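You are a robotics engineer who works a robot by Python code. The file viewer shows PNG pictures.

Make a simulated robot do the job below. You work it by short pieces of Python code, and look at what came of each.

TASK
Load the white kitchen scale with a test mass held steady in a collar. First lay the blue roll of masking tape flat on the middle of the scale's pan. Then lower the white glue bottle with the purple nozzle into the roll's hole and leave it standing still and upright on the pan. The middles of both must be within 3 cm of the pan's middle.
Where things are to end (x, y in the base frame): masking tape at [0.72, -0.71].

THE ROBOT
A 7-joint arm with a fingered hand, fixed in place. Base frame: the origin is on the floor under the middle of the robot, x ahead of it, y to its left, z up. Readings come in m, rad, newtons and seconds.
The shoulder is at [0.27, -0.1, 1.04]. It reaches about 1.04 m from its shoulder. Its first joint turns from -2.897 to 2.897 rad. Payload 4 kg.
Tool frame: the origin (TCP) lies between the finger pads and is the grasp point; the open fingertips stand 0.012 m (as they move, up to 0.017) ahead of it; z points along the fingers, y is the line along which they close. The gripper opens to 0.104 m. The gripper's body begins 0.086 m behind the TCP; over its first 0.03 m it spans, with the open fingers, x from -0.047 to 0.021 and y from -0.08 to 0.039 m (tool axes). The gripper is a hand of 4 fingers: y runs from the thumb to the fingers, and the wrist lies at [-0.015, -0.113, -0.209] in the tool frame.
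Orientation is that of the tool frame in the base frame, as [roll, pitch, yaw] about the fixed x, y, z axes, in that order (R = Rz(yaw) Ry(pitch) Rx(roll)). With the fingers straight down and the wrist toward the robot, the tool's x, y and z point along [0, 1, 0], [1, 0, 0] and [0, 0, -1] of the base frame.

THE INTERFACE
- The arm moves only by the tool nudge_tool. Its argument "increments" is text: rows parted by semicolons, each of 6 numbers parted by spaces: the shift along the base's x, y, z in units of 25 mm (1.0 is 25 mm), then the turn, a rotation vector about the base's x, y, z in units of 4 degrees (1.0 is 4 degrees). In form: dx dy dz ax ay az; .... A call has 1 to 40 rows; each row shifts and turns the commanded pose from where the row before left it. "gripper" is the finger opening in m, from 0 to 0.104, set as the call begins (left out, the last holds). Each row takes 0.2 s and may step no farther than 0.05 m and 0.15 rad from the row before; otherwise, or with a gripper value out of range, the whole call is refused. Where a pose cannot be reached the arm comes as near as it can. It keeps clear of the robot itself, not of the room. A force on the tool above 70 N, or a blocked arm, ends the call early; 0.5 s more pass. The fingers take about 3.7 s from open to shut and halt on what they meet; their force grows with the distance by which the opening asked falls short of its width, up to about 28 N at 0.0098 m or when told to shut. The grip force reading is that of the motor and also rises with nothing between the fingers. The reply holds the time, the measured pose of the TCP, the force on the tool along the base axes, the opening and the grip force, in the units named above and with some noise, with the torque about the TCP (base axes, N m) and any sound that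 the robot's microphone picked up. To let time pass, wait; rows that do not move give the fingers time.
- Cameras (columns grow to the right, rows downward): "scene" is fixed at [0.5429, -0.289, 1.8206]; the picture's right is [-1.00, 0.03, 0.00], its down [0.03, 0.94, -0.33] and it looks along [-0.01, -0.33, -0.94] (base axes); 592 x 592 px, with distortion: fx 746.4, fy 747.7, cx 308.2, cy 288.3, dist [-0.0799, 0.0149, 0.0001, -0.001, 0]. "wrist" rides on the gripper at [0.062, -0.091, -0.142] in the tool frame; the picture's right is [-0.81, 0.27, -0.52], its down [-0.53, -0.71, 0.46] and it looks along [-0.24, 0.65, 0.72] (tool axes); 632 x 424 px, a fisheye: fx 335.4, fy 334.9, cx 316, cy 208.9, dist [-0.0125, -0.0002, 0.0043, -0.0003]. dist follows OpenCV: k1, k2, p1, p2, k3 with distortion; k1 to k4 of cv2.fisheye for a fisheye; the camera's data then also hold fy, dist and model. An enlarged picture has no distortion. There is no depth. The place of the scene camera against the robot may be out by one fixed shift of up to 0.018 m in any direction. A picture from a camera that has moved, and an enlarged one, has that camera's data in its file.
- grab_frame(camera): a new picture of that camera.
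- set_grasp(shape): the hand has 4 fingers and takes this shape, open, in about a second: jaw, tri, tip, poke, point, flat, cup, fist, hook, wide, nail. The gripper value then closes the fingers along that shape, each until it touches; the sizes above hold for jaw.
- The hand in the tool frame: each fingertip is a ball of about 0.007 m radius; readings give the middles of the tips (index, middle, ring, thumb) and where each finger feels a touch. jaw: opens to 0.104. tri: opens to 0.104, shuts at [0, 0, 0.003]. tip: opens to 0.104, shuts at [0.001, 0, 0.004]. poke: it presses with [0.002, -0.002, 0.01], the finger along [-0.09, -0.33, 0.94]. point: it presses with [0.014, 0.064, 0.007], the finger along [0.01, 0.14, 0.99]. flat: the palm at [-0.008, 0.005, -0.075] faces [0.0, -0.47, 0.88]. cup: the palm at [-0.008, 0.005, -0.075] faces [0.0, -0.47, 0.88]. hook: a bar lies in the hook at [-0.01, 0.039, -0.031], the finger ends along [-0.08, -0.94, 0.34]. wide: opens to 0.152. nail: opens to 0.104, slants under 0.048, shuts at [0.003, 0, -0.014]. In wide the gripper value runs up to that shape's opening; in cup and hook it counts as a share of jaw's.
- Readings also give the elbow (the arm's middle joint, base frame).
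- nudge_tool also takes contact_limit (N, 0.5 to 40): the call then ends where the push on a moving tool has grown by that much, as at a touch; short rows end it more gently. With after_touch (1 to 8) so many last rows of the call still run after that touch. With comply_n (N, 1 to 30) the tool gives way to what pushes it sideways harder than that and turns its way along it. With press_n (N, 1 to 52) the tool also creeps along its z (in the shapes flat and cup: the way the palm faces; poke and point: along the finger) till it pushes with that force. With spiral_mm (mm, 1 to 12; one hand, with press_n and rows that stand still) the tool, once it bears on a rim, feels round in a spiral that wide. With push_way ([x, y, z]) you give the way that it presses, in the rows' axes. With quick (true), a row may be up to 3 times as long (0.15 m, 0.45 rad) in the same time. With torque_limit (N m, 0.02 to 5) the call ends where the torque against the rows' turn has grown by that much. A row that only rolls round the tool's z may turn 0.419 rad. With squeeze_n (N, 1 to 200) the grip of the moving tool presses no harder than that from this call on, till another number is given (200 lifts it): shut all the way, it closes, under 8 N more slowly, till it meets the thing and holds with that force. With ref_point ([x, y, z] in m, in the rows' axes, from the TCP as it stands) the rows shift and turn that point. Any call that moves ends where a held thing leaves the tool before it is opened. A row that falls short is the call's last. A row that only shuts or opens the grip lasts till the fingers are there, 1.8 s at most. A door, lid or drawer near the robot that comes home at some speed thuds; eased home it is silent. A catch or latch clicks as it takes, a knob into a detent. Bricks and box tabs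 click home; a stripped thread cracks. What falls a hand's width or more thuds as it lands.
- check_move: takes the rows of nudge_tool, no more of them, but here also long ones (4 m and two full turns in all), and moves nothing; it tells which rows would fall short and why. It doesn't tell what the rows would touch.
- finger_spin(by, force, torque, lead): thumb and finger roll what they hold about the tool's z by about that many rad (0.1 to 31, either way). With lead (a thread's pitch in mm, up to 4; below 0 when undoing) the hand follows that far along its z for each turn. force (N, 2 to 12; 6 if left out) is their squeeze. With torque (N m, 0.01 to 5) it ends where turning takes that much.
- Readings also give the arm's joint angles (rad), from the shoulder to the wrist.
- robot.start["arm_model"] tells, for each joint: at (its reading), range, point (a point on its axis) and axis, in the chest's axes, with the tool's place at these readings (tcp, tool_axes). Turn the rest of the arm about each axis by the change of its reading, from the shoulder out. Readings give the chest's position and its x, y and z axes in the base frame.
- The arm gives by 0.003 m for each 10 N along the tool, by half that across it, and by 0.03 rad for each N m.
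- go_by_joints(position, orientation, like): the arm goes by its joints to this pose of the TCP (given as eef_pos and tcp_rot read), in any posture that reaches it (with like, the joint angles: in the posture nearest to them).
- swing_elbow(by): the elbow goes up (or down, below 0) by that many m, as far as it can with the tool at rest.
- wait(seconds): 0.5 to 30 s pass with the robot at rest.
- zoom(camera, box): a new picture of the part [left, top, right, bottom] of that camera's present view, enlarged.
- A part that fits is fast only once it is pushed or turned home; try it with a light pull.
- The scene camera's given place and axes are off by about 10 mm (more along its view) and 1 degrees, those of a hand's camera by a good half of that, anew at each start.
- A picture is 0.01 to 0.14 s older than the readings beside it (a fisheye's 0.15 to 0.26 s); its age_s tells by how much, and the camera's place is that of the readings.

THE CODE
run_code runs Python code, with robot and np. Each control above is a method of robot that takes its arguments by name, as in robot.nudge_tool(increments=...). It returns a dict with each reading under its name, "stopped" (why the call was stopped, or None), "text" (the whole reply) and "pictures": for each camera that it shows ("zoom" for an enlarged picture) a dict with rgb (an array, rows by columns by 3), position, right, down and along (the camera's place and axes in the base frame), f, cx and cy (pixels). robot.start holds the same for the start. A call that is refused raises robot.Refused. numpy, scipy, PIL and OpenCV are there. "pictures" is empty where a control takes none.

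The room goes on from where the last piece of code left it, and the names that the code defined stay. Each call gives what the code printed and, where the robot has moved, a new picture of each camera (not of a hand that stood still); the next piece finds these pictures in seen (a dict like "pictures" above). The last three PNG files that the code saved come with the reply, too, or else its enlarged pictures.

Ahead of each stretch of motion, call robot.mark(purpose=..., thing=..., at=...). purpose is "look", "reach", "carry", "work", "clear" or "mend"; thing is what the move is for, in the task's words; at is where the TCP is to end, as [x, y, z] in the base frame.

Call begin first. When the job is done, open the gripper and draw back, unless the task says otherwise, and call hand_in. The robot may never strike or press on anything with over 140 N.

Request:
begin()

```text
The code runs in /workdir/runs/start0.
time: 0.0
eef_pos: [0.7365, -0.0373, 1.0661]
tcp_rot: [-3.138, 0.0, 1.572]
force: [-0.3, 0.0, 0.2]
ft_torque: [-0.02, -0.03, -0.01]
finger_gap: 0.1037
grasp_force: 0.1
shape: jaw
fingertips: [[0.0055, 0.058, 0.0021], [-0.011, 0.0589, 0.0035], [-0.0277, 0.0589, 0.0005], [-0.0002, -0.0583, 0.0019]]
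joint angles: [-0.068, -0.033, 0.065, 2.229, -0.257, 0.314, 0.353]
elbow: [0.2959, -0.0944, 1.4664]
chest position: [0.2722, 0.0001, 1.0385]
chest axes: [[1.0, 0.0, -0.0015], [0.0, 1.0, 0.0007], [0.0015, -0.0007, 1.0]]
at 0 s; pictures: scene, wrist
```

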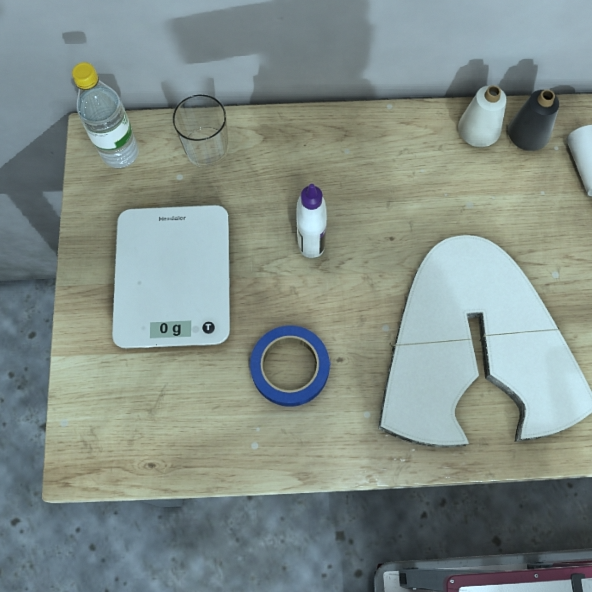

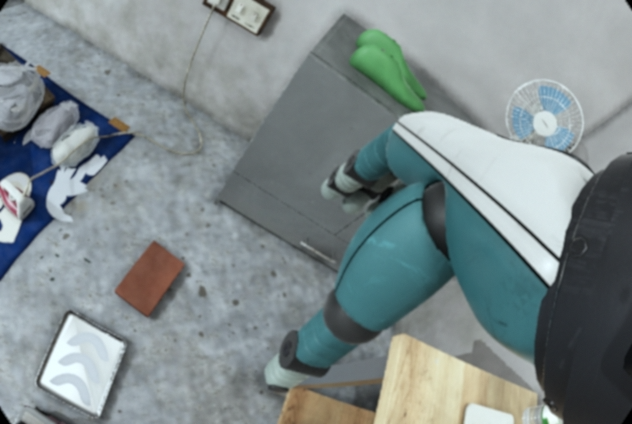

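```python
print(robot.start.keys())
for k,v in robot.start.items():
    if k!='pictures': print(k, v)
for k,v in robot.start['pictures'].items():
    print(k,{a:b for a,b in v.items() if a!='rgb'})
from PIL import Image
Z={}
for n,b in dict(scale=[95,190,255,360],tape=[235,310,345,420],glue=[262,170,362,270]).items():
    r=robot.zoom(camera='scene',box=b)
    Z[n]=r['pictures']['zoom']
    print(n,Z[n]['rgb'].shape,{a:b for a,b in Z[n].items() if a!='rgb'})
    Image.fromarray(Z[n]['rgb']).save(n+'.png')
```

```text
dict_keys(['stopped', 'text', 'time', 'eef_pos', 'tcp_rot', 'force', 'ft_torque', 'finger_gap', 'grasp_force', 'shape', 'fingertips', 'joint angles', 'elbow', 'chest position', 'chest axes', 'pictures', 'arm_model'])
stopped None
text time: 0.0
eef_pos: [0.7365, -0.0373, 1.0661]
tcp_rot: [-3.138, 0.0, 1.572]
force: [-0.3, 0.0, 0.2]
ft_torque: [-0.02, -0.03, -0.01]
finger_gap: 0.1037
grasp_force: 0.1
shape: jaw
fingertips: [[0.0055, 0.058, 0.0021], [-0.011, 0.0589, 0.0035], [-0.0277, 0.0589, 0.0005], [-0.0002, -0.0583, 0.0019]]
joint angles: [-0.068, -0.033, 0.065, 2.229, -0.257, 0.314, 0.353]
elbow: [0.2959, -0.0944, 1.4664]
chest position: [0.2722, 0.0001, 1.0385]
chest axes: [[1.0, 0.0, -0.0015], [0.0, 1.0, 0.0007], [0.0015, -0.0007, 1.0]]
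time 0.0
eef_pos [0.7365, -0.0373, 1.0661]
tcp_rot [-3.138, 0.0, 1.572]
force [-0.3, 0.0, 0.2]
ft_torque [-0.02, -0.03, -0.01]
finger_gap 0.1037
grasp_force 0.1
shape jaw
fingertips [[0.0055, 0.058, 0.0021], [-0.011, 0.0589, 0.0035], [-0.0277, 0.0589, 0.0005], [-0.0002, -0.0583, 0.0019]]
joint angles [-0.068, -0.033, 0.065, 2.229, -0.257, 0.314, 0.353]
elbow [0.2959, -0.0944, 1.4664]
chest position [0.2722, 0.0001, 1.0385]
chest axes [[1.0, 0.0, -0.0015], [0.0, 1.0, 0.0007], [0.0015, -0.0007, 1.0]]
arm_model {'at': [-0.06894, -0.03246, 0.0644, 2.22791, -0.25621, 0.31364, 0.35221], 'range': [[-2.86234, 2.86234], [-1.46608, 2.05949], [-2.56563, 2.56563], [0.03491, 2.56563], [-2.86234, 2.86234], [-2.00713, 2.00713], [-3.00197, 3.00197]], 'point': [[-0.0014, -0.0994, -0.1428], [-0.0016, -0.0993, 0.0012], [-0.0059, -0.0995, 0.1283], [0.0238, -0.0946, 0.4263], [0.1438, -0.0786, 0.3885], [0.3496, -0.0515, 0.2393], [0.3918, -0.0515, 0.1835]], 'axis': [[0.0015, -0.0007, -1.0], [-0.0688, 0.9976, -0.0008], [-0.0338, -0.0015, 0.9994], [-0.1328, 0.9911, -0.003], [0.8049, 0.1061, -0.5838], [-0.2751, 0.9385, -0.2087], [0.6034, -0.0005, -0.7974]], 'slides': [False, False, False, False, False, False, False], 'tcp': [0.4635, -0.0366, 0.0303], 'tool_axes': [[-0.0001, 1.0, -0.0006], [1.0, 0.0001, 0.002], [0.002, -0.0006, -1.0]]}
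scene {'position': array([ 0.5429, -0.289 ,  1.8206]), 'right': array([-0.9995,  0.0329,  0.    ]), 'down': array([ 0.0311,  0.9442, -0.328 ]), 'along': array([-0.0108, -0.3278, -0.9447]), 'f': 746.4, 'cx': 308.2, 'cy': 288.3, 'fy': 747.7, 'dist': array([-0.0799,  0.0149,  0.0001, -0.001 ,  0.    ]), 'model': 'radial', 'age_s': 0.115}
wrist {'position': array([0.6475, 0.0232, 1.2087]), 'right': array([ 0.2758, -0.8109,  0.5161]), 'down': array([-0.7135, -0.5325, -0.4554]), 'along': array([ 0.6441, -0.2426, -0.7254]), 'f': 335.4, 'cx': 316.0, 'cy': 208.9, 'fy': 334.9, 'dist': array([-0.0125, -0.0002,  0.0043, -0.0003]), 'model': 'fisheye', 'age_s': 0.209}
scale (592, 592, 3) {'position': array([ 0.5429, -0.289 ,  1.8206]), 'right': array([-0.9995,  0.0329,  0.    ]), 'down': array([ 0.0311,  0.9442, -0.328 ]), 'along': array([-0.0108, -0.3278, -0.9447]), 'f': 2585.1, 'cx': 759.9, 'cy': 342.4, 'age_s': 0.115}
tape (592, 592, 3) {'position': array([ 0.5429, -0.289 ,  1.8206]), 'right': array([-0.9995,  0.0329,  0.    ]), 'down': array([ 0.0311,  0.9442, -0.328 ]), 'along': array([-0.0108, -0.3278, -0.9447]), 'f': 4003.0, 'cx': 393.6, 'cy': -115.9, 'age_s': 0.115}
glue (592, 592, 3) {'position': array([ 0.5429, -0.289 ,  1.8206]), 'right': array([-0.9995,  0.0329,  0.    ]), 'down': array([ 0.0311,  0.9442, -0.328 ]), 'along': array([-0.0108, -0.3278, -0.9447]), 'f': 4406.4, 'cx': 273.2, 'cy': 699.5, 'age_s': 0.115}
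at 0 s; pictures: scale.png, tape.png, glue.png
```

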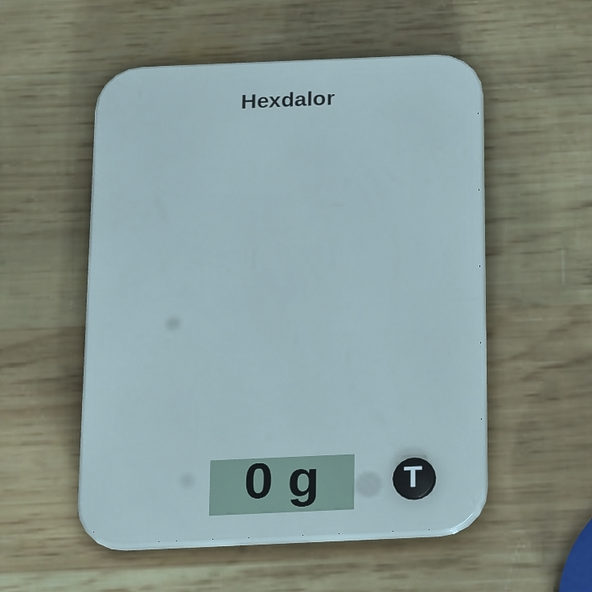

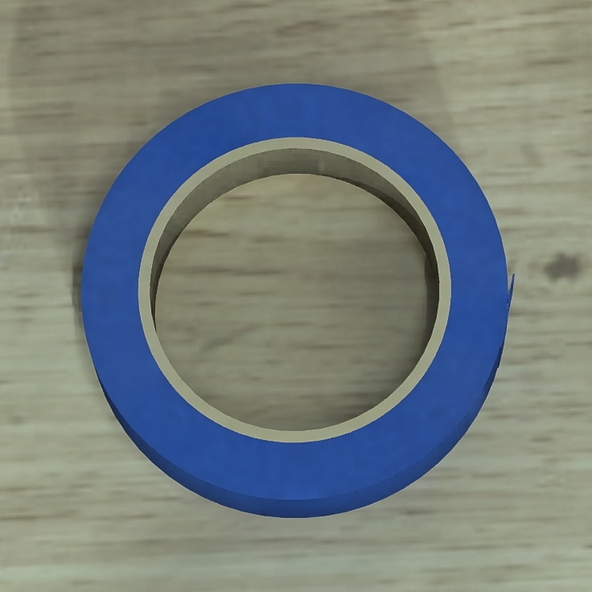

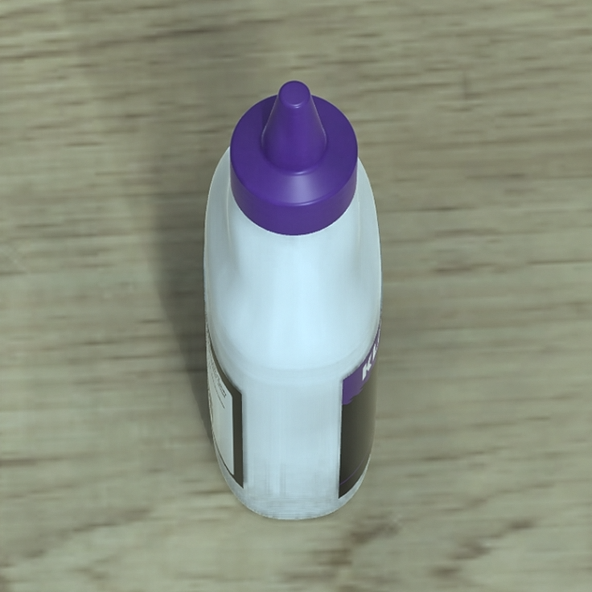

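```python
import cv2
from scipy.spatial.transform import Rotation as Rot
def ray(p,u,v):
    fy=p.get('fy',p['f'])
    K=np.array([[p['f'],0,p['cx']],[0,fy,p['cy']],[0,0,1.]])
    pt=np.array([[[u,v]]],float)
    m=p.get('model')
    if m=='fisheye': x,y=cv2.fisheye.undistortPoints(pt,K,np.array(p['dist'],float))[0,0]
    elif m=='radial': x,y=cv2.undistortPoints(pt,K,np.array(p['dist'],float))[0,0]
    else: x,y=(u-p['cx'])/p['f'],(v-p['cy'])/fy
    d=np.array(p['along'])+x*np.array(p['right'])+y*np.array(p['down'])
    return np.array(p['position']),d/np.linalg.norm(d)
def onz(p,u,v,z):
    o,d=ray(p,u,v); return o+d*(z-o[2])/d[2]
def proj(p,P):
    P=np.atleast_2d(P)-p['position']
    C=np.stack([P@p['right'],P@p['down'],P@p['along']],1)
    fy=p.get('fy',p['f'])
    K=np.array([[p['f'],0,p['cx']],[0,fy,p['cy']],[0,0,1.]])
    m=p.get('model')
    if m=='fisheye':
        r=np.hypot(C[:,0],C[:,1]); th=np.arctan2(r,C[:,2]); k=p['dist']
        td=th*(1+k[0]*th**2+k[1]*th**4+k[2]*th**6+k[3]*th**8)
        return np.stack([p['cx']+p['f']*td*C[:,0]/r,p['cy']+fy*td*C[:,1]/r],1)
    D=np.array(p['dist'],float) if m=='radial' else np.zeros(5)
    return cv2.projectPoints(C,np.zeros(3),np.zeros(3),K,D)[0][:,0]
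def tri(rs):
    A=np.zeros((3,3));b=np.zeros(3)
    for o,d in rs:
        M=np.eye(3)-np.outer(d,d);A+=M;b+=M@o
    X=np.linalg.solve(A,b)
    return X,[np.linalg.norm(np.cross(X-o,d)) for o,d in rs]
S0=robot.start['pictures']['scene'];W0=robot.start['pictures']['wrist']
r=robot.zoom(camera='wrist',box=[370,310,570,424]);Z['w0']=r['pictures']['zoom'];Image.fromarray(Z['w0']['rgb']).save('w0.png')
print({a:b for a,b in Z['w0'].items() if a!='rgb'})
r=robot.zoom(camera='scene',box=[20,300,240,520]);Z['c']=r['pictures']['zoom'];Image.fromarray(Z['c']['rgb']).save('c.png')
Image.fromarray(W0['rgb']).crop((370,310,570,424)).resize((1000,570),Image.BICUBIC).save('w0b.png')
```

```text
{'position': array([0.6475, 0.0232, 1.2087]), 'right': array([ 0.2758, -0.8109,  0.5161]), 'down': array([-0.7135, -0.5325, -0.4554]), 'along': array([ 0.6441, -0.2426, -0.7254]), 'f': 617.2, 'cx': -103.9, 'cy': -93.3, 'age_s': 0.209}
at 0 s; pictures: w0.png, c.png, w0b.png
```

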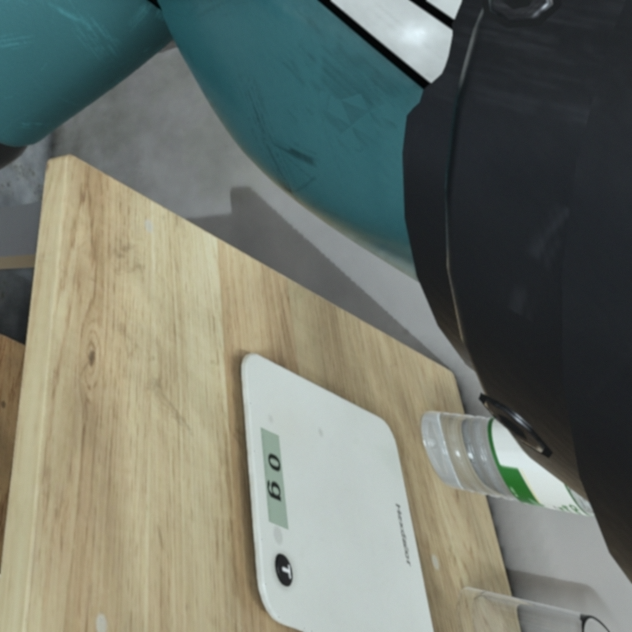

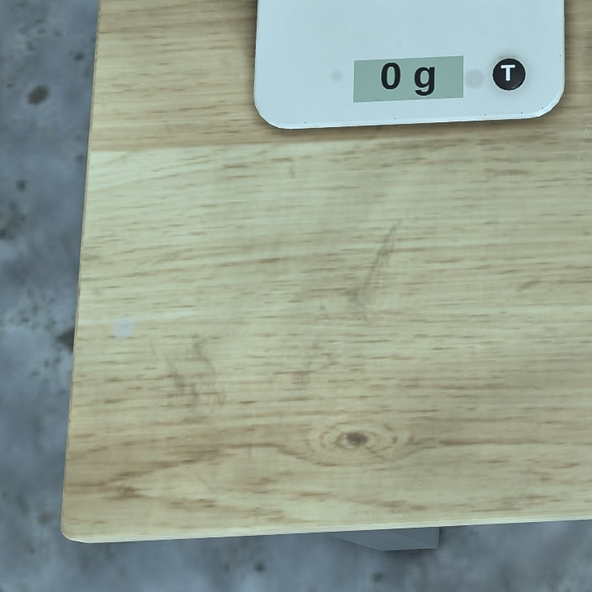

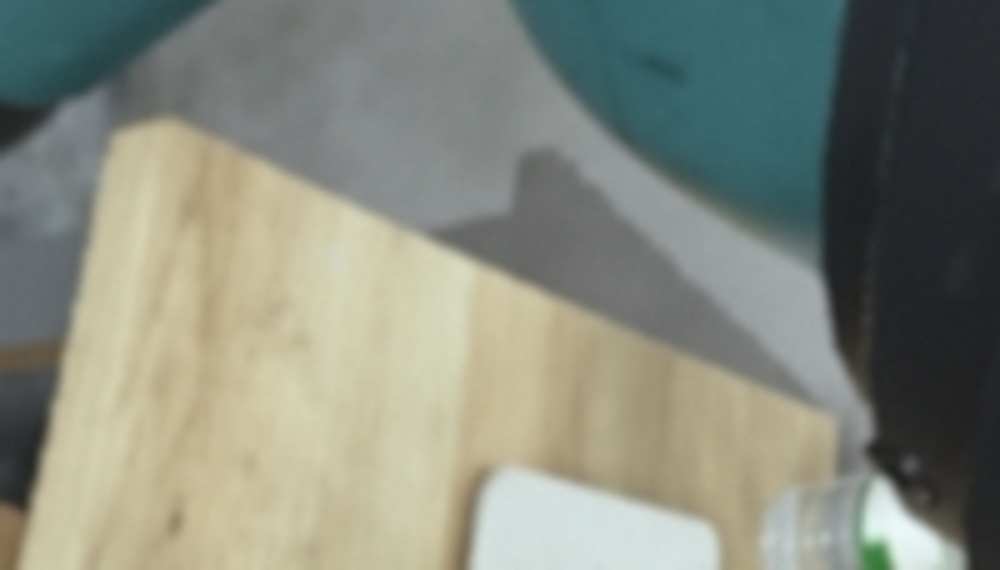

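```python
pairs=[('dot','c',(123,328),(150,226)),('knot','c',(354,439),(92,357)),('T','scale',(413,477),(285,570)),('sdot','scale',(173,323),(320,433)),
('d1','scale',(209,516),(261,428)),('d2','scale',(210,461),(279,435)),('d3','scale',(355,454),(288,529)),('d4','scale',(354,509),(270,522)),('H','scale',(242,102),(398,504)),('r','scale',(334,98),(409,566))]
for n,k,a,b in pairs:
    X,e=tri([ray(Z[k],*a),ray(Z['w0'],*b)]);print(n,X.round(4),np.round(e,4))
X,e=tri([ray(S0,69,113),ray(Z['w0'],453,372)]);print('far corner',X,e)
X,e=tri([ray(S0,255,445),ray(Z['w0'],101,623)]);print('dot2',X,e)
X,e=tri([ray(S0,179,177),ray(Z['w0'],436,562)]);print('dot3',X,e)
```

```text
dot [ 0.8739 -0.4621  0.7826] [0.0049 0.0049]
knot [ 0.7515 -0.4     0.7835] [0.0035 0.0035]
T [ 0.6734 -0.5898  0.7978] [0.0023 0.0023]
sdot [ 0.7742 -0.6617  0.7945] [0.0037 0.0037]
d1 [ 0.7555 -0.5761  0.7976] [0.0035 0.0035]
d2 [ 0.7565 -0.5998  0.797 ] [0.0031 0.0031]
d3 [ 0.6978 -0.6011  0.7958] [0.0022 0.0022]
d4 [ 0.6973 -0.577   0.7978] [0.0024 0.0024]
H [ 0.749  -0.7622  0.7956] [0.003 0.003]
r [ 0.7093 -0.7631  0.7948] [0.003 0.003]
far corner [ 0.90727058 -0.96717083  0.77536009] [np.float64(0.00419236530306816), np.float64(0.004192365303068113)]
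dot2 [ 0.61139649 -0.42389319  0.78040595] [np.float64(0.00046387181903440185), np.float64(0.0004638718190342014)]
dot3 [ 0.72363756 -0.84125006  0.77776669] [np.float64(0.0033737129188282874), np.float64(0.003373712918828302)]
at 0 s; pictures: none, as the robot has not moved
```

```python
zt=0.781
for n,uv in dict(top=(290,61),bot=(285,542),l=(88,300),r=(486,295)).items(): print(n,onz(Z['scale'],*uv,0.797).round(4))
for h in (0.019,0.024,0.03):
    print('h',h)
    for n,uv in dict(top=(297,83),bot=(295,499),l=(81,292),r=(509,290),it=(296,148),ib=(295,431),il=(150,292),ir=(440,290)).items(): print(' ',n,onz(Z['tape'],*uv,zt+h).round(4))
print('bottom near',onz(Z['tape'],295,518,zt),'inner far bottom',onz(Z['tape'],297,174,zt))
print('glue near bottom',onz(Z['glue'],293,520,zt), onz(Z['glue'],220,470,zt),onz(Z['glue'],370,470,zt))
for h in (0.10,0.11,0.12,0.13,0.14,0.15,0.16): print(h,onz(Z['glue'],294,93,zt+h).round(4),onz(Z['glue'],230,150,zt+h).round(4),onz(Z['glue'],358,150,zt+h).round(4))
r=robot.zoom(camera='wrist',box=[400,380,560,424]);Z['w1']=r['pictures']['zoom'];Image.fromarray(Z['w1']['rgb']).save('w1.png')
```

```text
top [ 0.7315 -0.7806  0.797 ]
bot [ 0.7278 -0.5644  0.797 ]
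l [ 0.8137 -0.6724  0.797 ]
r [ 0.646  -0.6691  0.797 ]
h 0.019
  top [ 0.5587 -0.5881  0.8   ]
  bot [ 0.562  -0.4773  0.8   ]
  l [ 0.6164 -0.5333  0.8   ]
  r [ 0.5048 -0.5302  0.8   ]
  it [ 0.5594 -0.5703  0.8   ]
  ib [ 0.5615 -0.4949  0.8   ]
  il [ 0.5984 -0.5327  0.8   ]
  ir [ 0.5228 -0.5308  0.8   ]
h 0.024
  top [ 0.5586 -0.5867  0.805 ]
  bot [ 0.5619 -0.4764  0.805 ]
  l [ 0.616  -0.5321  0.805 ]
  r [ 0.505 -0.529  0.805]
  it [ 0.5593 -0.5689  0.805 ]
  ib [ 0.5614 -0.4939  0.805 ]
  il [ 0.5981 -0.5315  0.805 ]
  ir [ 0.5229 -0.5296  0.805 ]
h 0.03
  top [ 0.5585 -0.5849  0.811 ]
  bot [ 0.5618 -0.4752  0.811 ]
  l [ 0.6156 -0.5307  0.811 ]
  r [ 0.5053 -0.5276  0.811 ]
  it [ 0.5592 -0.5673  0.811 ]
  ib [ 0.5613 -0.4927  0.811 ]
  il [ 0.5978 -0.5301  0.811 ]
  ir [ 0.523  -0.5282  0.811 ]
bottom near [ 0.56245203 -0.47580993  0.781     ] inner far bottom [ 0.5596161  -0.56833058  0.781     ]
glue near bottom [ 0.52441712 -0.69767358  0.781     ] [ 0.54250497 -0.71193151  0.781     ] [ 0.50437312 -0.71067635  0.781     ]
0.1 [ 0.5222 -0.767   0.881 ] [ 0.5378 -0.7525  0.881 ] [ 0.5076 -0.7515  0.881 ]
0.11 [ 0.5224 -0.7619  0.891 ] [ 0.5379 -0.7476  0.891 ] [ 0.508  -0.7466  0.891 ]
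0.12 [ 0.5227 -0.7568  0.901 ] [ 0.5379 -0.7427  0.901 ] [ 0.5084 -0.7417  0.901 ]
0.13 [ 0.5229 -0.7517  0.911 ] [ 0.538  -0.7377  0.911 ] [ 0.5088 -0.7368  0.911 ]
0.14 [ 0.5231 -0.7466  0.921 ] [ 0.538  -0.7328  0.921 ] [ 0.5091 -0.7318  0.921 ]
0.15 [ 0.5233 -0.7415  0.931 ] [ 0.5381 -0.7279  0.931 ] [ 0.5095 -0.7269  0.931 ]
0.16 [ 0.5235 -0.7365  0.941 ] [ 0.5382 -0.7229  0.941 ] [ 0.5099 -0.722   0.941 ]
at 0 s; pictures: w1.png
```

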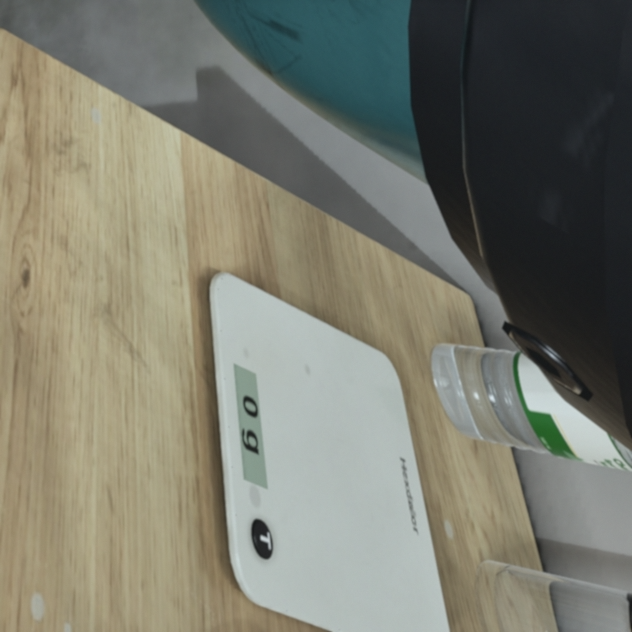

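```python
last=robot.start
def Rof(r): return Rot.from_euler('xyz',r['tcp_rot'])
def Rdown(yaw_deg): return Rot.from_euler('xyz',[np.pi,0,np.radians(yaw_deg)])
def path_rows(pts,R0,R1,step=0.035,astep=0.11,nmin=2,rot_span=(0,1)):
    # pts: Bezier control points; eased timing
    pts=np.array(pts,float)
    from math import comb
    n=len(pts)-1;t=np.linspace(0,1,400)
    C=sum(comb(n,i)*((1-t)**(n-i)*t**i)[:,None]*pts[i] for i in range(n+1))
    s=np.r_[0,np.cumsum(np.linalg.norm(np.diff(C,axis=0),axis=1))];L=s[-1]
    rv=(R1*R0.inv()).as_rotvec()
    N=int(max(nmin,np.ceil(1.5*L/step),np.ceil(1.5*np.linalg.norm(rv)/astep/(rot_span[1]-rot_span[0]))));N=min(N,40)
    u=np.linspace(0,1,N+1);e=3*u**2-2*u**3
    P=np.stack([np.interp(e*L,s,C[:,k]) for k in range(3)],1) if L>1e-9 else np.repeat(pts[:1],N+1,0)
    er=np.clip((e-rot_span[0])/(rot_span[1]-rot_span[0]),0,1)
    rows=np.hstack([np.diff(P,axis=0)/0.025,np.diff(er)[:,None]*np.degrees(rv)/4])
    return '; '.join(' '.join('%.4f'%x for x in r) for r in rows),P
def show(r):
    global last
    last=r;print(r['text'])
def wristcam(pos,R):
    w=dict(W0);M=R.as_matrix();M0=Rof(robot.start).as_matrix()
    w['position']=np.array(pos)+M@M0.T@(W0['position']-robot.start['eef_pos'])
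    for k in('right','down','along'): w[k]=M@M0.T@W0[k]
    return w
for yaw in (35,20,5):
  for pos in ([0.565,-0.52,0.90],[0.58,-0.45,0.95],[0.6,-0.38,1.0]):
    w=wristcam(pos,Rdown(yaw))
    print(yaw,pos,proj(w,np.array([[0.5605,-0.531,0.805],[0.523,-0.727,0.78],[0.523,-0.727,0.95],[0.72,-0.71,0.797]])).round(0).tolist())
rows,P=path_rows([last['eef_pos'],[0.60,-0.45,1.04],[0.565,-0.525,0.89]],Rof(last),Rdown(30))
print(robot.check_move(increments=rows)['text'])
```

```text
35 [0.565, -0.52, 0.9] [[266.0, 309.0], [400.0, 264.0], [520.0, 197.0], [315.0, 125.0]]
35 [0.58, -0.45, 0.95] [[307.0, 301.0], [406.0, 265.0], [503.0, 213.0], [336.0, 149.0]]
35 [0.6, -0.38, 1.0] [[334.0, 300.0], [412.0, 269.0], [493.0, 226.0], [352.0, 170.0]]
20 [0.565, -0.52, 0.9] [[264.0, 305.0], [379.0, 224.0], [490.0, 147.0], [269.0, 102.0]]
20 [0.58, -0.45, 0.95] [[298.0, 282.0], [382.0, 222.0], [472.0, 160.0], [292.0, 120.0]]
20 [0.6, -0.38, 1.0] [[321.0, 271.0], [387.0, 222.0], [462.0, 171.0], [311.0, 135.0]]
5 [0.565, -0.52, 0.9] [[262.0, 302.0], [350.0, 189.0], [454.0, 101.0], [218.0, 87.0]]
5 [0.58, -0.45, 0.95] [[285.0, 266.0], [351.0, 183.0], [433.0, 111.0], [243.0, 98.0]]
5 [0.6, -0.38, 1.0] [[302.0, 245.0], [354.0, 180.0], [422.0, 121.0], [263.0, 108.0]]
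every row is in reach
fingertips at the last pose, as now bent (base frame): [[0.598, -0.572, 0.889], [0.584, -0.582, 0.888], [0.569, -0.59, 0.892], [0.535, -0.474, 0.89]]
at 0 s; pictures: scene, wrist
```

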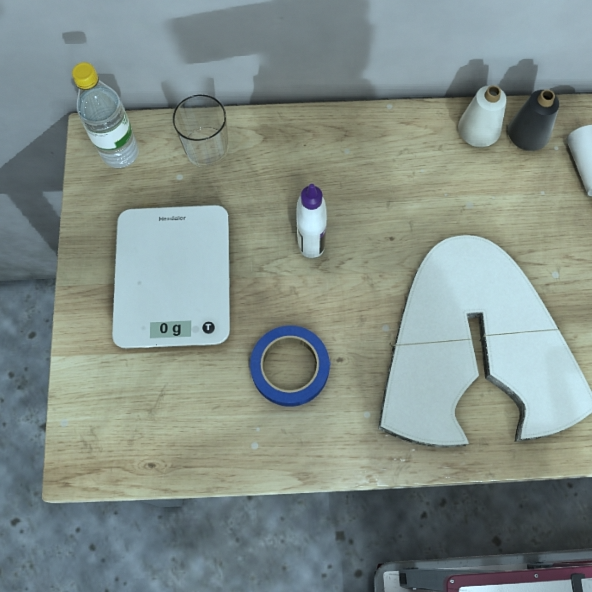

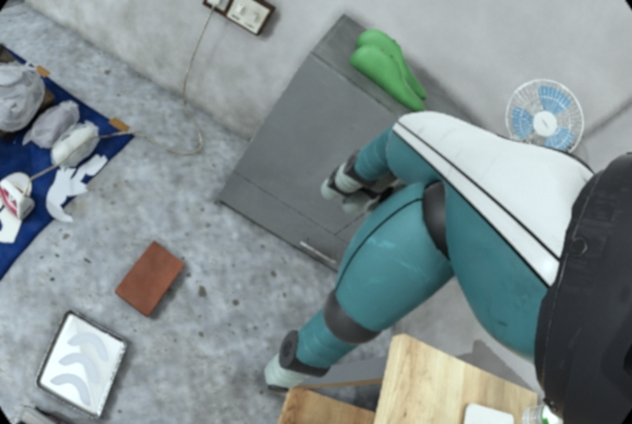

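```python
RG=Rdown(30)
hov=[0.563,-0.531,0.885]
robot.mark(purpose='reach',thing='blue roll of masking tape',at=hov)
show(robot.set_grasp(shape='wide'))
rows,P=path_rows([last['eef_pos'],[0.58,-0.50,1.05],hov],Rof(last),RG,step=0.045)
show(robot.nudge_tool(increments=rows))
```

```text
time: 0.9
eef_pos: [0.7366, -0.037, 1.0657]
tcp_rot: [-3.138, -0.002, 1.572]
force: [0.4, -0.4, 0.3]
ft_torque: [0.0, 0.03, -0.01]
finger_gap: 0.1481
grasp_force: 0.1
shape: wide
fingertips: [[0.0065, 0.0819, -0.0124], [-0.0107, 0.0825, -0.0119], [-0.0283, 0.0815, -0.0161], [-0.0006, -0.0829, -0.0139]]
joint angles: [-0.07, -0.031, 0.065, 2.227, -0.255, 0.314, 0.351]
elbow: [0.2959, -0.0944, 1.4664]
chest position: [0.2722, 0.0001, 1.0385]
chest axes: [[1.0, 0.0, -0.0015], [0.0, 1.0, 0.0007], [0.0015, -0.0007, 1.0]]
time: 6.3
eef_pos: [0.5622, -0.5312, 0.887]
tcp_rot: [-3.14, 0.002, 0.527]
force: [-0.2, -0.3, 0.1]
ft_torque: [-0.01, -0.01, 0.0]
finger_gap: 0.1518
grasp_force: 0.1
shape: wide
fingertips: [[0.0061, 0.083, -0.0142], [-0.0113, 0.0828, -0.0126], [-0.0283, 0.0828, -0.0174], [0.0002, -0.0843, -0.0162]]
joint angles: [0.433, 0.476, -0.66, 2.283, 2.279, 0.293, -2.121]
elbow: [0.4614, -0.2194, 1.4033]
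joints allow a turn about the tool's z of: [5.934, -4.014]
chest position: [0.2711, -0.0002, 1.0391]
chest axes: [[1.0, 0.0, -0.0016], [0.0, 1.0, 0.0016], [0.0016, -0.0016, 1.0]]
at 6 s; pictures: scene, wrist
```

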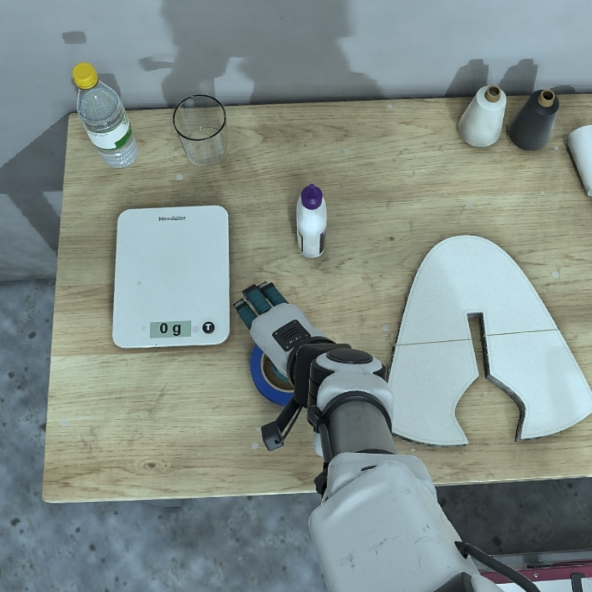

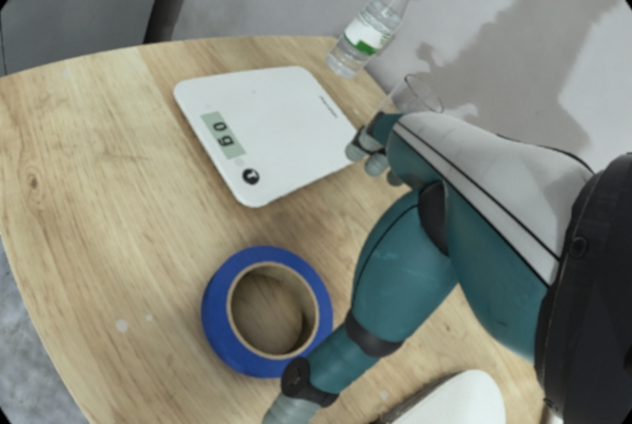

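```python
W1=seen['wrist'];S1=seen['scene'];r1=last
for n,b in dict(t1=[185,230,350,395],s1=[165,40,365,240],k1=[0,130,230,360]).items():
    r=robot.zoom(camera='wrist',box=b)
    Z[n]=r['pictures']['zoom']
    print(n,Z[n]['rgb'].shape,{a:b for a,b in Z[n].items() if a!='rgb'})
    Image.fromarray(Z[n]['rgb']).save(n+'.png')
```

```text
t1 (632, 632, 3) {'position': array([ 0.5723, -0.4211,  1.0283]), 'right': array([-0.5617, -0.645 ,  0.518 ]), 'down': array([-0.8199,  0.3498, -0.4532]), 'along': array([ 0.1111, -0.6793, -0.7254]), 'f': 1049.4, 'cx': 501.3, 'cy': -66.7, 'age_s': 0.197}
s1 (632, 632, 3) {'position': array([ 0.5723, -0.4211,  1.0283]), 'right': array([-0.5617, -0.645 ,  0.518 ]), 'down': array([-0.8199,  0.3498, -0.4532]), 'along': array([ 0.1111, -0.6793, -0.7254]), 'f': 898.7, 'cx': 485.1, 'cy': 541.5, 'age_s': 0.197}
k1 (632, 632, 3) {'position': array([ 0.5723, -0.4211,  1.0283]), 'right': array([-0.5617, -0.645 ,  0.518 ]), 'down': array([-0.8199,  0.3498, -0.4532]), 'along': array([ 0.1111, -0.6793, -0.7254]), 'f': 477.9, 'cx': 757.8, 'cy': 220.7, 'age_s': 0.197}
at 6 s; pictures: t1.png, s1.png, k1.png
```

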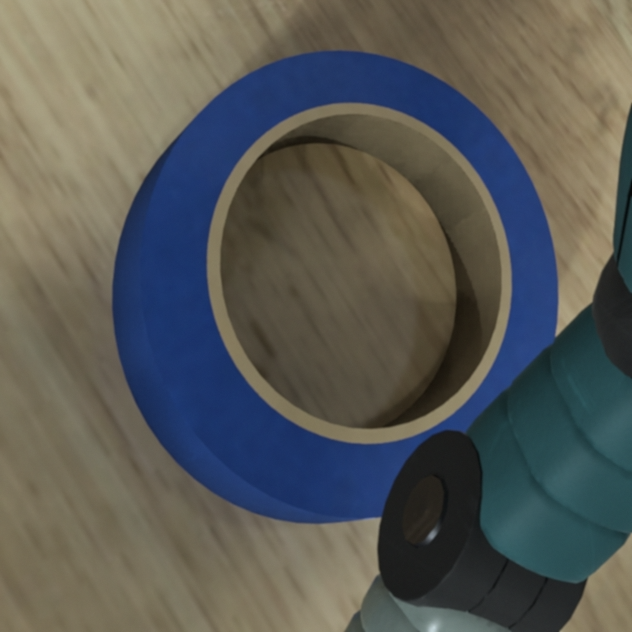

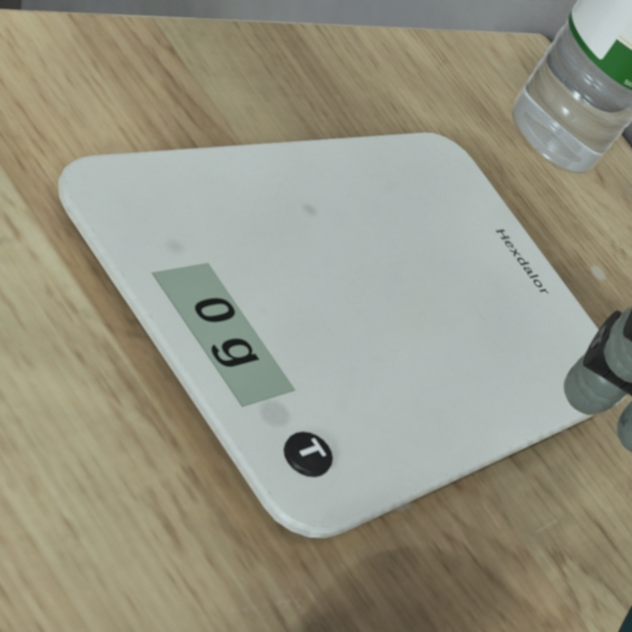

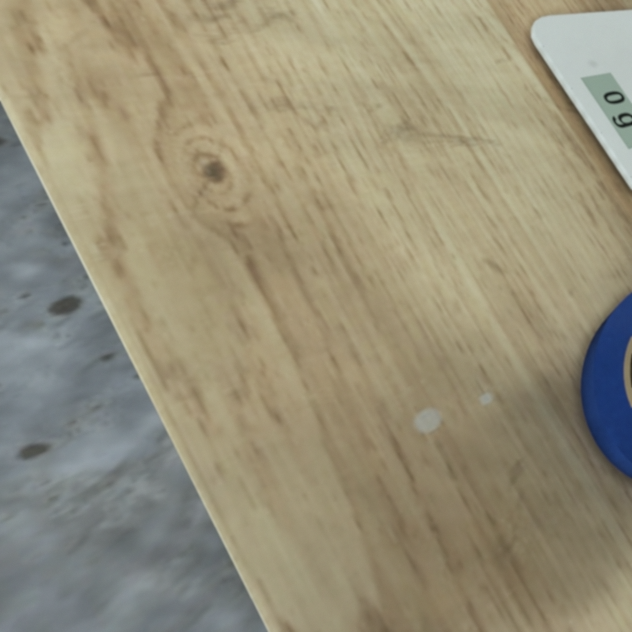

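```python
from scipy.optimize import least_squares
Z['S0']=S0;Z['W0']=W0;Z['W1']=W1
isw=lambda p: p['position'][2]<1.7
def corr(p,x):
    q=dict(p);A=np.stack([p['right'],p['down'],p['along']],1)
    d=x[6:12] if isw(p) else x[0:6]
    A2=A@Rot.from_rotvec(d[3:]).as_matrix()
    q['position']=p['position']+A@d[:3];q['right'],q['down'],q['along']=A2.T
    return q
obs={ # name:(plane,[(view,uv)])
'dot':(0,[('c',(123,328)),('w0',(150,226)),('W1',(67,72))]),
'knot':(0,[('c',(354,439)),('w0',(92,357)),('k1',(214,171))]),
'dot2':(0,[('S0',(255,445)),('w1',(37,606)),('k1',(428,420))]),
'dot3':(0,[('S0',(179,177)),('w0',(436,562)),('s1',(598,273))]),
'sdot':(1,[('scale',(173,323)),('w0',(320,433)),('s1',(310,210))]),
'd1':(1,[('scale',(209,516)),('w0',(261,428)),('s1',(152,272))]),
'd2':(1,[('scale',(210,461)),('w0',(279,435)),('s1',(208,263))]),
'd3':(1,[('scale',(355,454)),('w0',(288,529)),('s1',(296,390))]),
'd4':(1,[('scale',(354,509)),('w0',(270,522)),('s1',(242,407))]),
'H':(1,[('scale',(242,102)),('w0',(398,504)),('s1',(499,230))]),
'r':(1,[('scale',(334,98)),('w0',(409,566)),('s1',(547,293))]),
}
names=list(obs)
def res(x):
    r=list(x[0:3]/0.012)+list(x[3:6]/np.radians(0.8))+list(x[6:9]/0.004)+list(x[9:12]/np.radians(0.5))
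    for i,n in enumerate(names):
        pl,L=obs[n];X=np.r_[x[14+2*i:16+2*i],x[12+pl]]
        for v,uv in L:
            s=0.7 if v in('S0','W0','W1') else 1.5
            r+=list((proj(corr(Z[v],x),X)[0]-uv)/s)
    return np.array(r)
x0=np.r_[np.zeros(12),0.78,0.797,np.concatenate([onz(Z[obs[n][1][0][0]],*obs[n][1][0][1],0.785)[:2] for n in names])]
sol=least_squares(res,x0,x_scale=0.01);X=sol.x
sd=np.sqrt(np.diag(np.linalg.inv(sol.jac.T@sol.jac)))
print(X[:14].round(4),sd[:16].round(4),np.abs(sol.fun).max(),sol.cost)
for i,n in enumerate(names):print(n,X[14+2*i:16+2*i].round(4))
def fitc(P):
    A=np.c_[2*P[:,:2],np.ones(len(P))];b=(P[:,:2]**2).sum(1);s=np.linalg.lstsq(A,b,rcond=None)[0]
    R=np.sqrt(s[2]+s[0]**2+s[1]**2);return s[:2],R,np.std(np.linalg.norm(P[:,:2]-s[:2],axis=1))
def corecontour(p):
    im=p['rgb'].astype(int);m=((im[...,2]-im[...,0])>25).astype(np.uint8)
    m=cv2.morphologyEx(m,cv2.MORPH_CLOSE,np.ones((3,3)))
    cs,h=cv2.findContours(m,cv2.RETR_CCOMP,cv2.CHAIN_APPROX_NONE)
    cs=[c for c,hh in zip(cs,h[0]) if hh[3]>=0]
    return max(cs,key=cv2.contourArea)[::8,0]
c0=corecontour(Z['tape'])
c1=np.array([(347,102),(207,265),(512,285),(367,443),(250,150),(450,143),(240,372),(475,393)])
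for z in (0.79,0.795,0.80,0.805,0.81):
    print(z,[ [np.round(a,4) for a in fitc(np.array([onz(corr(Z[k],X),*uv,z) for uv in c]))] for k,c in(('tape',c0),('t1',c1))])
for n,uv in dict(top=(290,61),bot=(285,542),l=(88,300),r=(486,295)).items(): print(n,onz(corr(Z['scale'],X),*uv,X[13]).round(4))
tips=np.array(r1['eef_pos'])+Rof(r1).apply(r1['fingertips'])
print(proj(W1,tips),proj(corr(W1,X),tips),proj(corr(Z['s1'],X),tips),proj(Z['s1'],tips))
```

```text
[ 0.0021 -0.0024  0.0087  0.0078  0.0024  0.0078 -0.002  -0.0027 -0.0009
  0.0014 -0.0009  0.004   0.7609  0.7792] [0.0084 0.0082 0.0068 0.0077 0.0079 0.0062 0.003  0.0033 0.0037 0.0034
 0.0039 0.0043 0.0048 0.0048 0.0051 0.0047] 1.2753066438550118 6.514926873957669
dot [ 0.8808 -0.4807]
knot [ 0.7543 -0.4166]
dot2 [ 0.6096 -0.4388]
dot3 [ 0.7224 -0.8636]
sdot [ 0.7751 -0.6804]
d1 [ 0.7572 -0.595 ]
d2 [ 0.7575 -0.6187]
d3 [ 0.6974 -0.6192]
d4 [ 0.6972 -0.5953]
H [ 0.7488 -0.783 ]
r [ 0.7083 -0.7835]
0.79 [[array([ 0.5567, -0.5469]), np.float64(0.041), np.float64(0.0001)], [array([ 0.557 , -0.5459]), np.float64(0.0404), np.float64(0.0002)]]
0.795 [[array([ 0.5566, -0.5457]), np.float64(0.0408), np.float64(0.0001)], [array([ 0.5573, -0.5432]), np.float64(0.0396), np.float64(0.0002)]]
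0.8 [[array([ 0.5565, -0.5445]), np.float64(0.0406), np.float64(0.0001)], [array([ 0.5577, -0.5406]), np.float64(0.0387), np.float64(0.0002)]]
0.805 [[array([ 0.5565, -0.5432]), np.float64(0.0404), np.float64(0.0001)], [array([ 0.5581, -0.538 ]), np.float64(0.0379), np.float64(0.0002)]]
0.81 [[array([ 0.5564, -0.542 ]), np.float64(0.0402), np.float64(0.0001)], [array([ 0.5585, -0.5353]), np.float64(0.0371), np.float64(0.0002)]]
top [ 0.7279 -0.8021  0.7792]
bot [ 0.7256 -0.5823  0.7792]
l [ 0.8118 -0.6928  0.7792]
r [ 0.642  -0.688   0.7792]
[[359.45253422 155.62944782]
 [377.92624157 171.91981158]
 [400.99022683 182.35381417]
 [286.765077   430.27989241]] [[362.39051808 160.16680961]
 [380.75191089 176.24583454]
 [403.68211643 186.50957117]
 [293.29492247 434.70585052]] [[ 611.16552687  408.87057849]
 [ 661.46545591  452.42672188]
 [ 726.14723932  479.85448855]
 [ 412.30000633 1266.58922779]] [[ 603.25584395  396.43080351]
 [ 653.73952652  440.64401343]
 [ 718.55275853  468.47357125]
 [ 391.96486445 1247.81378013]]
at 6 s; pictures: none, as the robot has not moved
```

```python
def overlay(p,pts,rad,name,scale=1,crop=None):
    im=cv2.resize(p['rgb'],None,fx=scale,fy=scale,interpolation=cv2.INTER_CUBIC).copy()
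    for q,col in((p,(255,0,0)),(corr(p,X),(0,255,0))):
        for t in pts:
            d=t-q['position'];d/=np.linalg.norm(d);a=np.cross(d,[0,0,1.]);a/=np.linalg.norm(a);b=np.cross(d,a)
            th=np.linspace(0,2*np.pi,30);C=t+rad*(np.cos(th)[:,None]*a+np.sin(th)[:,None]*b)
            cv2.polylines(im,[((proj(q,C)+0.5)*scale-0.5).round().astype(np.int32)],True,col,1)
    if crop: im=im[crop[1]*scale:crop[3]*scale,crop[0]*scale:crop[2]*scale]
    Image.fromarray(im).save(name)
Z['f1']=robot.zoom(camera='wrist',box=[330,105,430,205])['pictures']['zoom']
Z['th1']=robot.zoom(camera='wrist',box=[235,370,345,424])['pictures']['zoom']
overlay(Z['f1'],tips,0.007,'f1.png');overlay(Z['th1'],tips,0.007,'th1.png')
tips0=np.array(robot.start['eef_pos'])+Rof(robot.start).apply(robot.start['fingertips'])
overlay(W0,tips0,0.007,'f0.png',3,(240,140,420,410))
```

```text
at 6 s; pictures: f1.png, th1.png, f0.png
```

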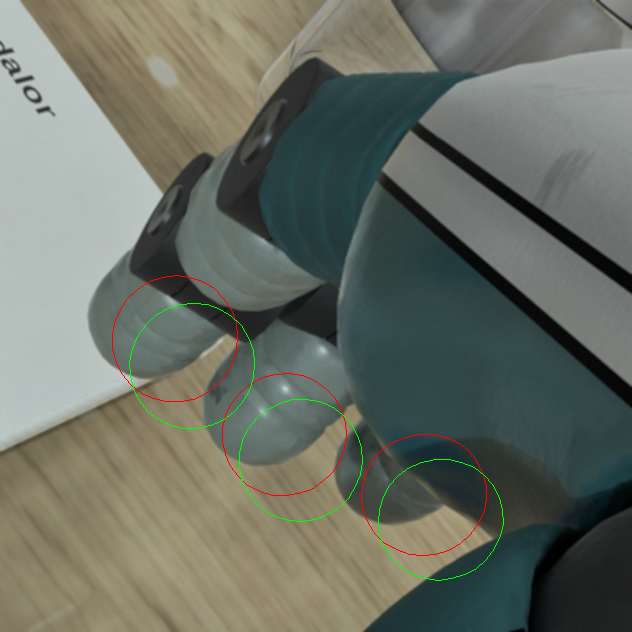

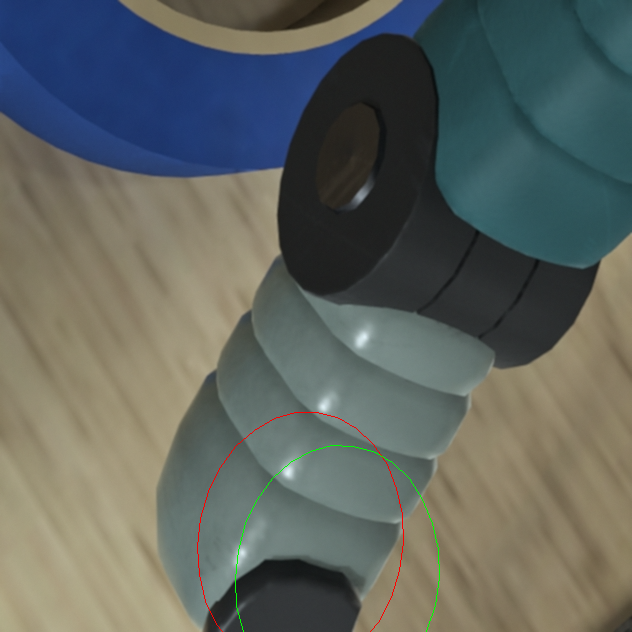

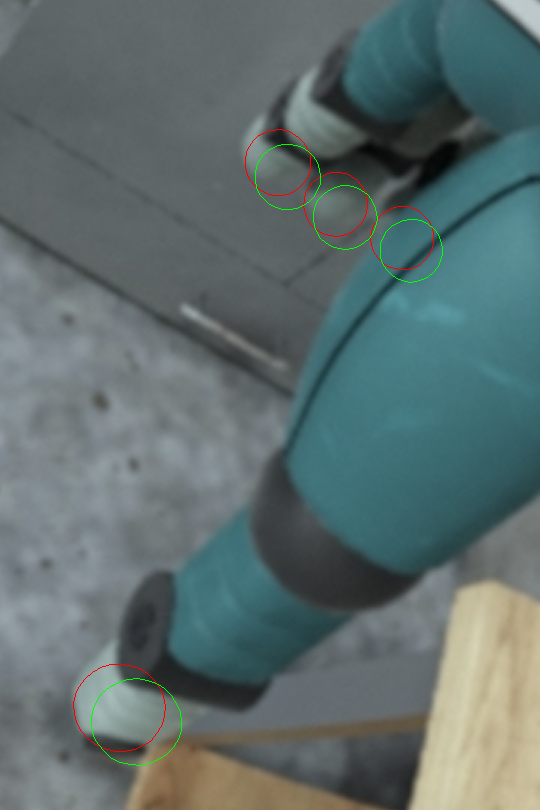

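```python
tipobs=[('f1',tips[0],(148,318),14),('f1',tips[1],(263,407),14),('f1',tips[2],(393,467),14),('th1',tips[3],(270,540),30),('W0',tips0[0],(330.5,192),3),('W0',tips0[1],(351.5,204),3),('W0',tips0[3],(278,376),3)]
def res2(x):
    r=list(res(x))
    for v,P,uv,s in tipobs: r+=list((proj(corr(Z[v],x),P)[0]-uv)/s)
    return np.array(r)
sol=least_squares(res2,X,x_scale=0.01);X=sol.x
sd=np.sqrt(np.diag(np.linalg.inv(sol.jac.T@sol.jac)))
print(X[:14].round(4),sd[:16].round(4),np.abs(sol.fun).max(),sol.cost)
for z in (0.78,0.785,0.79,0.795):
    print(z,[ [np.round(a,4) for a in fitc(np.array([onz(corr(Z[k],X),*uv,z) for uv in c]))] for k,c in(('tape',c0),('t1',c1))])
for n,uv in dict(top=(290,61),bot=(285,542),l=(88,300),r=(486,295)).items(): print(n,onz(corr(Z['scale'],X),*uv,X[13]).round(4))
T=corr(Z['t1'],X)
for z in (0.755,0.76,0.765,0.77):
    print(z,'inner bottom',fitc(np.array([onz(T,*uv,z) for uv in [(270,153),(320,142),(380,161),(430,208),(456,290),(440,362),(400,414)]])),'outer bottom',fitc(np.array([onz(T,*uv,z) for uv in [(135,196),(112,300),(135,400),(200,483),(320,523)]])))
print('outer top',fitc(np.array([onz(T,*uv,0.787) for uv in [(340,50),(230,87),(470,101),(540,200),(558,290),(141,280)]])))
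```

```text
[ 0.0037 -0.0044  0.0133  0.0069  0.0068  0.0166  0.0013  0.0008  0.0014
 -0.0034  0.0031  0.0118  0.7606  0.7787] [0.0083 0.008  0.0043 0.0074 0.0076 0.0039 0.0008 0.0007 0.0016 0.002
 0.003  0.0016 0.002  0.0021 0.0017 0.0021] 1.3473381548714898 10.415981102342803
0.78 [[array([ 0.5513, -0.551 ]), np.float64(0.0412), np.float64(0.0001)], [array([ 0.5507, -0.5524]), np.float64(0.0419), np.float64(0.0002)]]
0.785 [[array([ 0.5513, -0.5498]), np.float64(0.041), np.float64(0.0001)], [array([ 0.5511, -0.5498]), np.float64(0.041), np.float64(0.0002)]]
0.79 [[array([ 0.5512, -0.5485]), np.float64(0.0408), np.float64(0.0001)], [array([ 0.5515, -0.5472]), np.float64(0.0402), np.float64(0.0002)]]
0.795 [[array([ 0.5511, -0.5473]), np.float64(0.0406), np.float64(0.0001)], [array([ 0.552 , -0.5446]), np.float64(0.0393), np.float64(0.0002)]]
top [ 0.7192 -0.8044  0.7787]
bot [ 0.7191 -0.5855  0.7787]
l [ 0.8039 -0.6963  0.7787]
r [ 0.6348 -0.6901  0.7787]
0.755 inner bottom (array([ 0.55110465, -0.55206904]), np.float64(0.038623758212094836), np.float64(0.00021162264329342993)) outer bottom (array([ 0.55097543, -0.55217766]), np.float64(0.056911686611861495), np.float64(4.550576800308259e-05))
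0.76 inner bottom (array([ 0.55147036, -0.54969408]), np.float64(0.037915342704461896), np.float64(0.0002077411783813417)) outer bottom (array([ 0.55134351, -0.54980071]), np.float64(0.05586784408521863), np.float64(4.4671126496621066e-05))
0.765 inner bottom (array([ 0.55183606, -0.54731913]), np.float64(0.037206927196847435), np.float64(0.0002038597134692418)) outer bottom (array([ 0.55171158, -0.54742377]), np.float64(0.05482400155855693), np.float64(4.3836484990141626e-05))
0.77 inner bottom (array([ 0.55220177, -0.54494418]), np.float64(0.03649851168921374), np.float64(0.00019997824855713905)) outer bottom (array([ 0.55207966, -0.54504682]), np.float64(0.05378015903190729), np.float64(4.300184348365256e-05))
outer top (array([ 0.55145296, -0.54879092]), np.float64(0.0552463463248598), np.float64(0.00011401492526047011))
at 6 s; pictures: none, as the robot has not moved
```

```python
tape_c=np.array([0.5512,-0.5498,0.7725])
g=tape_c+RG.apply([0.0055,0,0]);g[2]=0.7735
robot.mark(purpose='reach',thing='blue roll of masking tape',at=g.tolist())
rows,P=path_rows([last['eef_pos'],g+[0,0,0.075],g+[0,0,0.04],g],Rof(last),RG,step=0.02)
show(robot.nudge_tool(increments=rows,gripper=0.138))
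```

```text
time: 8.4
eef_pos: [0.5546, -0.5473, 0.775]
tcp_rot: [3.137, 0.0, 0.52]
force: [0.1, -0.6, 0.4]
ft_torque: [0.0, 0.0, 0.0]
finger_gap: 0.1382
grasp_force: 0.0
shape: wide
fingertips: [[0.0071, 0.0755, -0.0079], [-0.011, 0.0765, -0.0067], [-0.0276, 0.077, -0.0107], [-0.0006, -0.0769, -0.0072]]
joint angles: [0.435, 0.831, -0.705, 2.26, 2.52, 0.604, -2.218]
elbow: [0.5627, -0.2637, 1.3019]
joints allow a turn about the tool's z of: [5.934, -4.014]
chest position: [0.2712, -0.0004, 1.0391]
chest axes: [[1.0, 0.0, -0.0017], [0.0, 1.0, 0.0018], [0.0017, -0.0018, 1.0]]
at 8 s; pictures: scene, wrist
```

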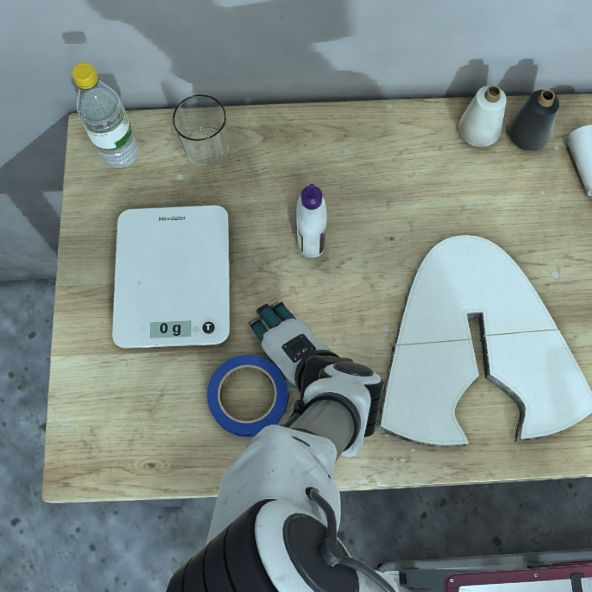

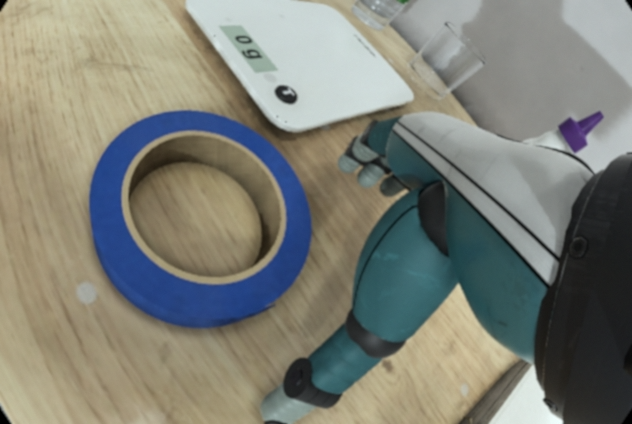

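```python
W2=seen['wrist'];S2=seen['scene'];r2=last
for n,cam,b in (('t2','wrist',[80,95,325,340]),('ts2','scene',[193,340,303,450]),('cap2','wrist',[525,85,625,185])):
    Z[n]=robot.zoom(camera=cam,box=b)['pictures']['zoom'];Image.fromarray(Z[n]['rgb']).save(n+'.png')
Z['W2']=W2
for z in (0.78,0.785,0.79):
    print(z,[ [np.round(a,4) for a in fitc(np.array([onz(corr(Z[k],X),*uv,z) for uv in corecontour(Z[k])]))] for k in('t2','ts2','W2')])
```

```text
0.78 [[array([ 0.6134, -0.5129]), np.float64(0.0422), np.float64(0.0001)], [array([ 0.6126, -0.511 ]), np.float64(0.0413), np.float64(0.0001)], [array([ 0.6138, -0.5128]), np.float64(0.0424), np.float64(0.0002)]]
0.785 [[array([ 0.6115, -0.5102]), np.float64(0.0406), np.float64(0.0001)], [array([ 0.6122, -0.51  ]), np.float64(0.0411), np.float64(0.0001)], [array([ 0.612, -0.51 ]), np.float64(0.0408), np.float64(0.0002)]]
0.79 [[array([ 0.6097, -0.5074]), np.float64(0.0391), np.float64(0.0001)], [array([ 0.6118, -0.509 ]), np.float64(0.0409), np.float64(0.0001)], [array([ 0.6101, -0.5073]), np.float64(0.0392), np.float64(0.0002)]]
at 8 s; pictures: t2.png, ts2.png, cap2.png
```

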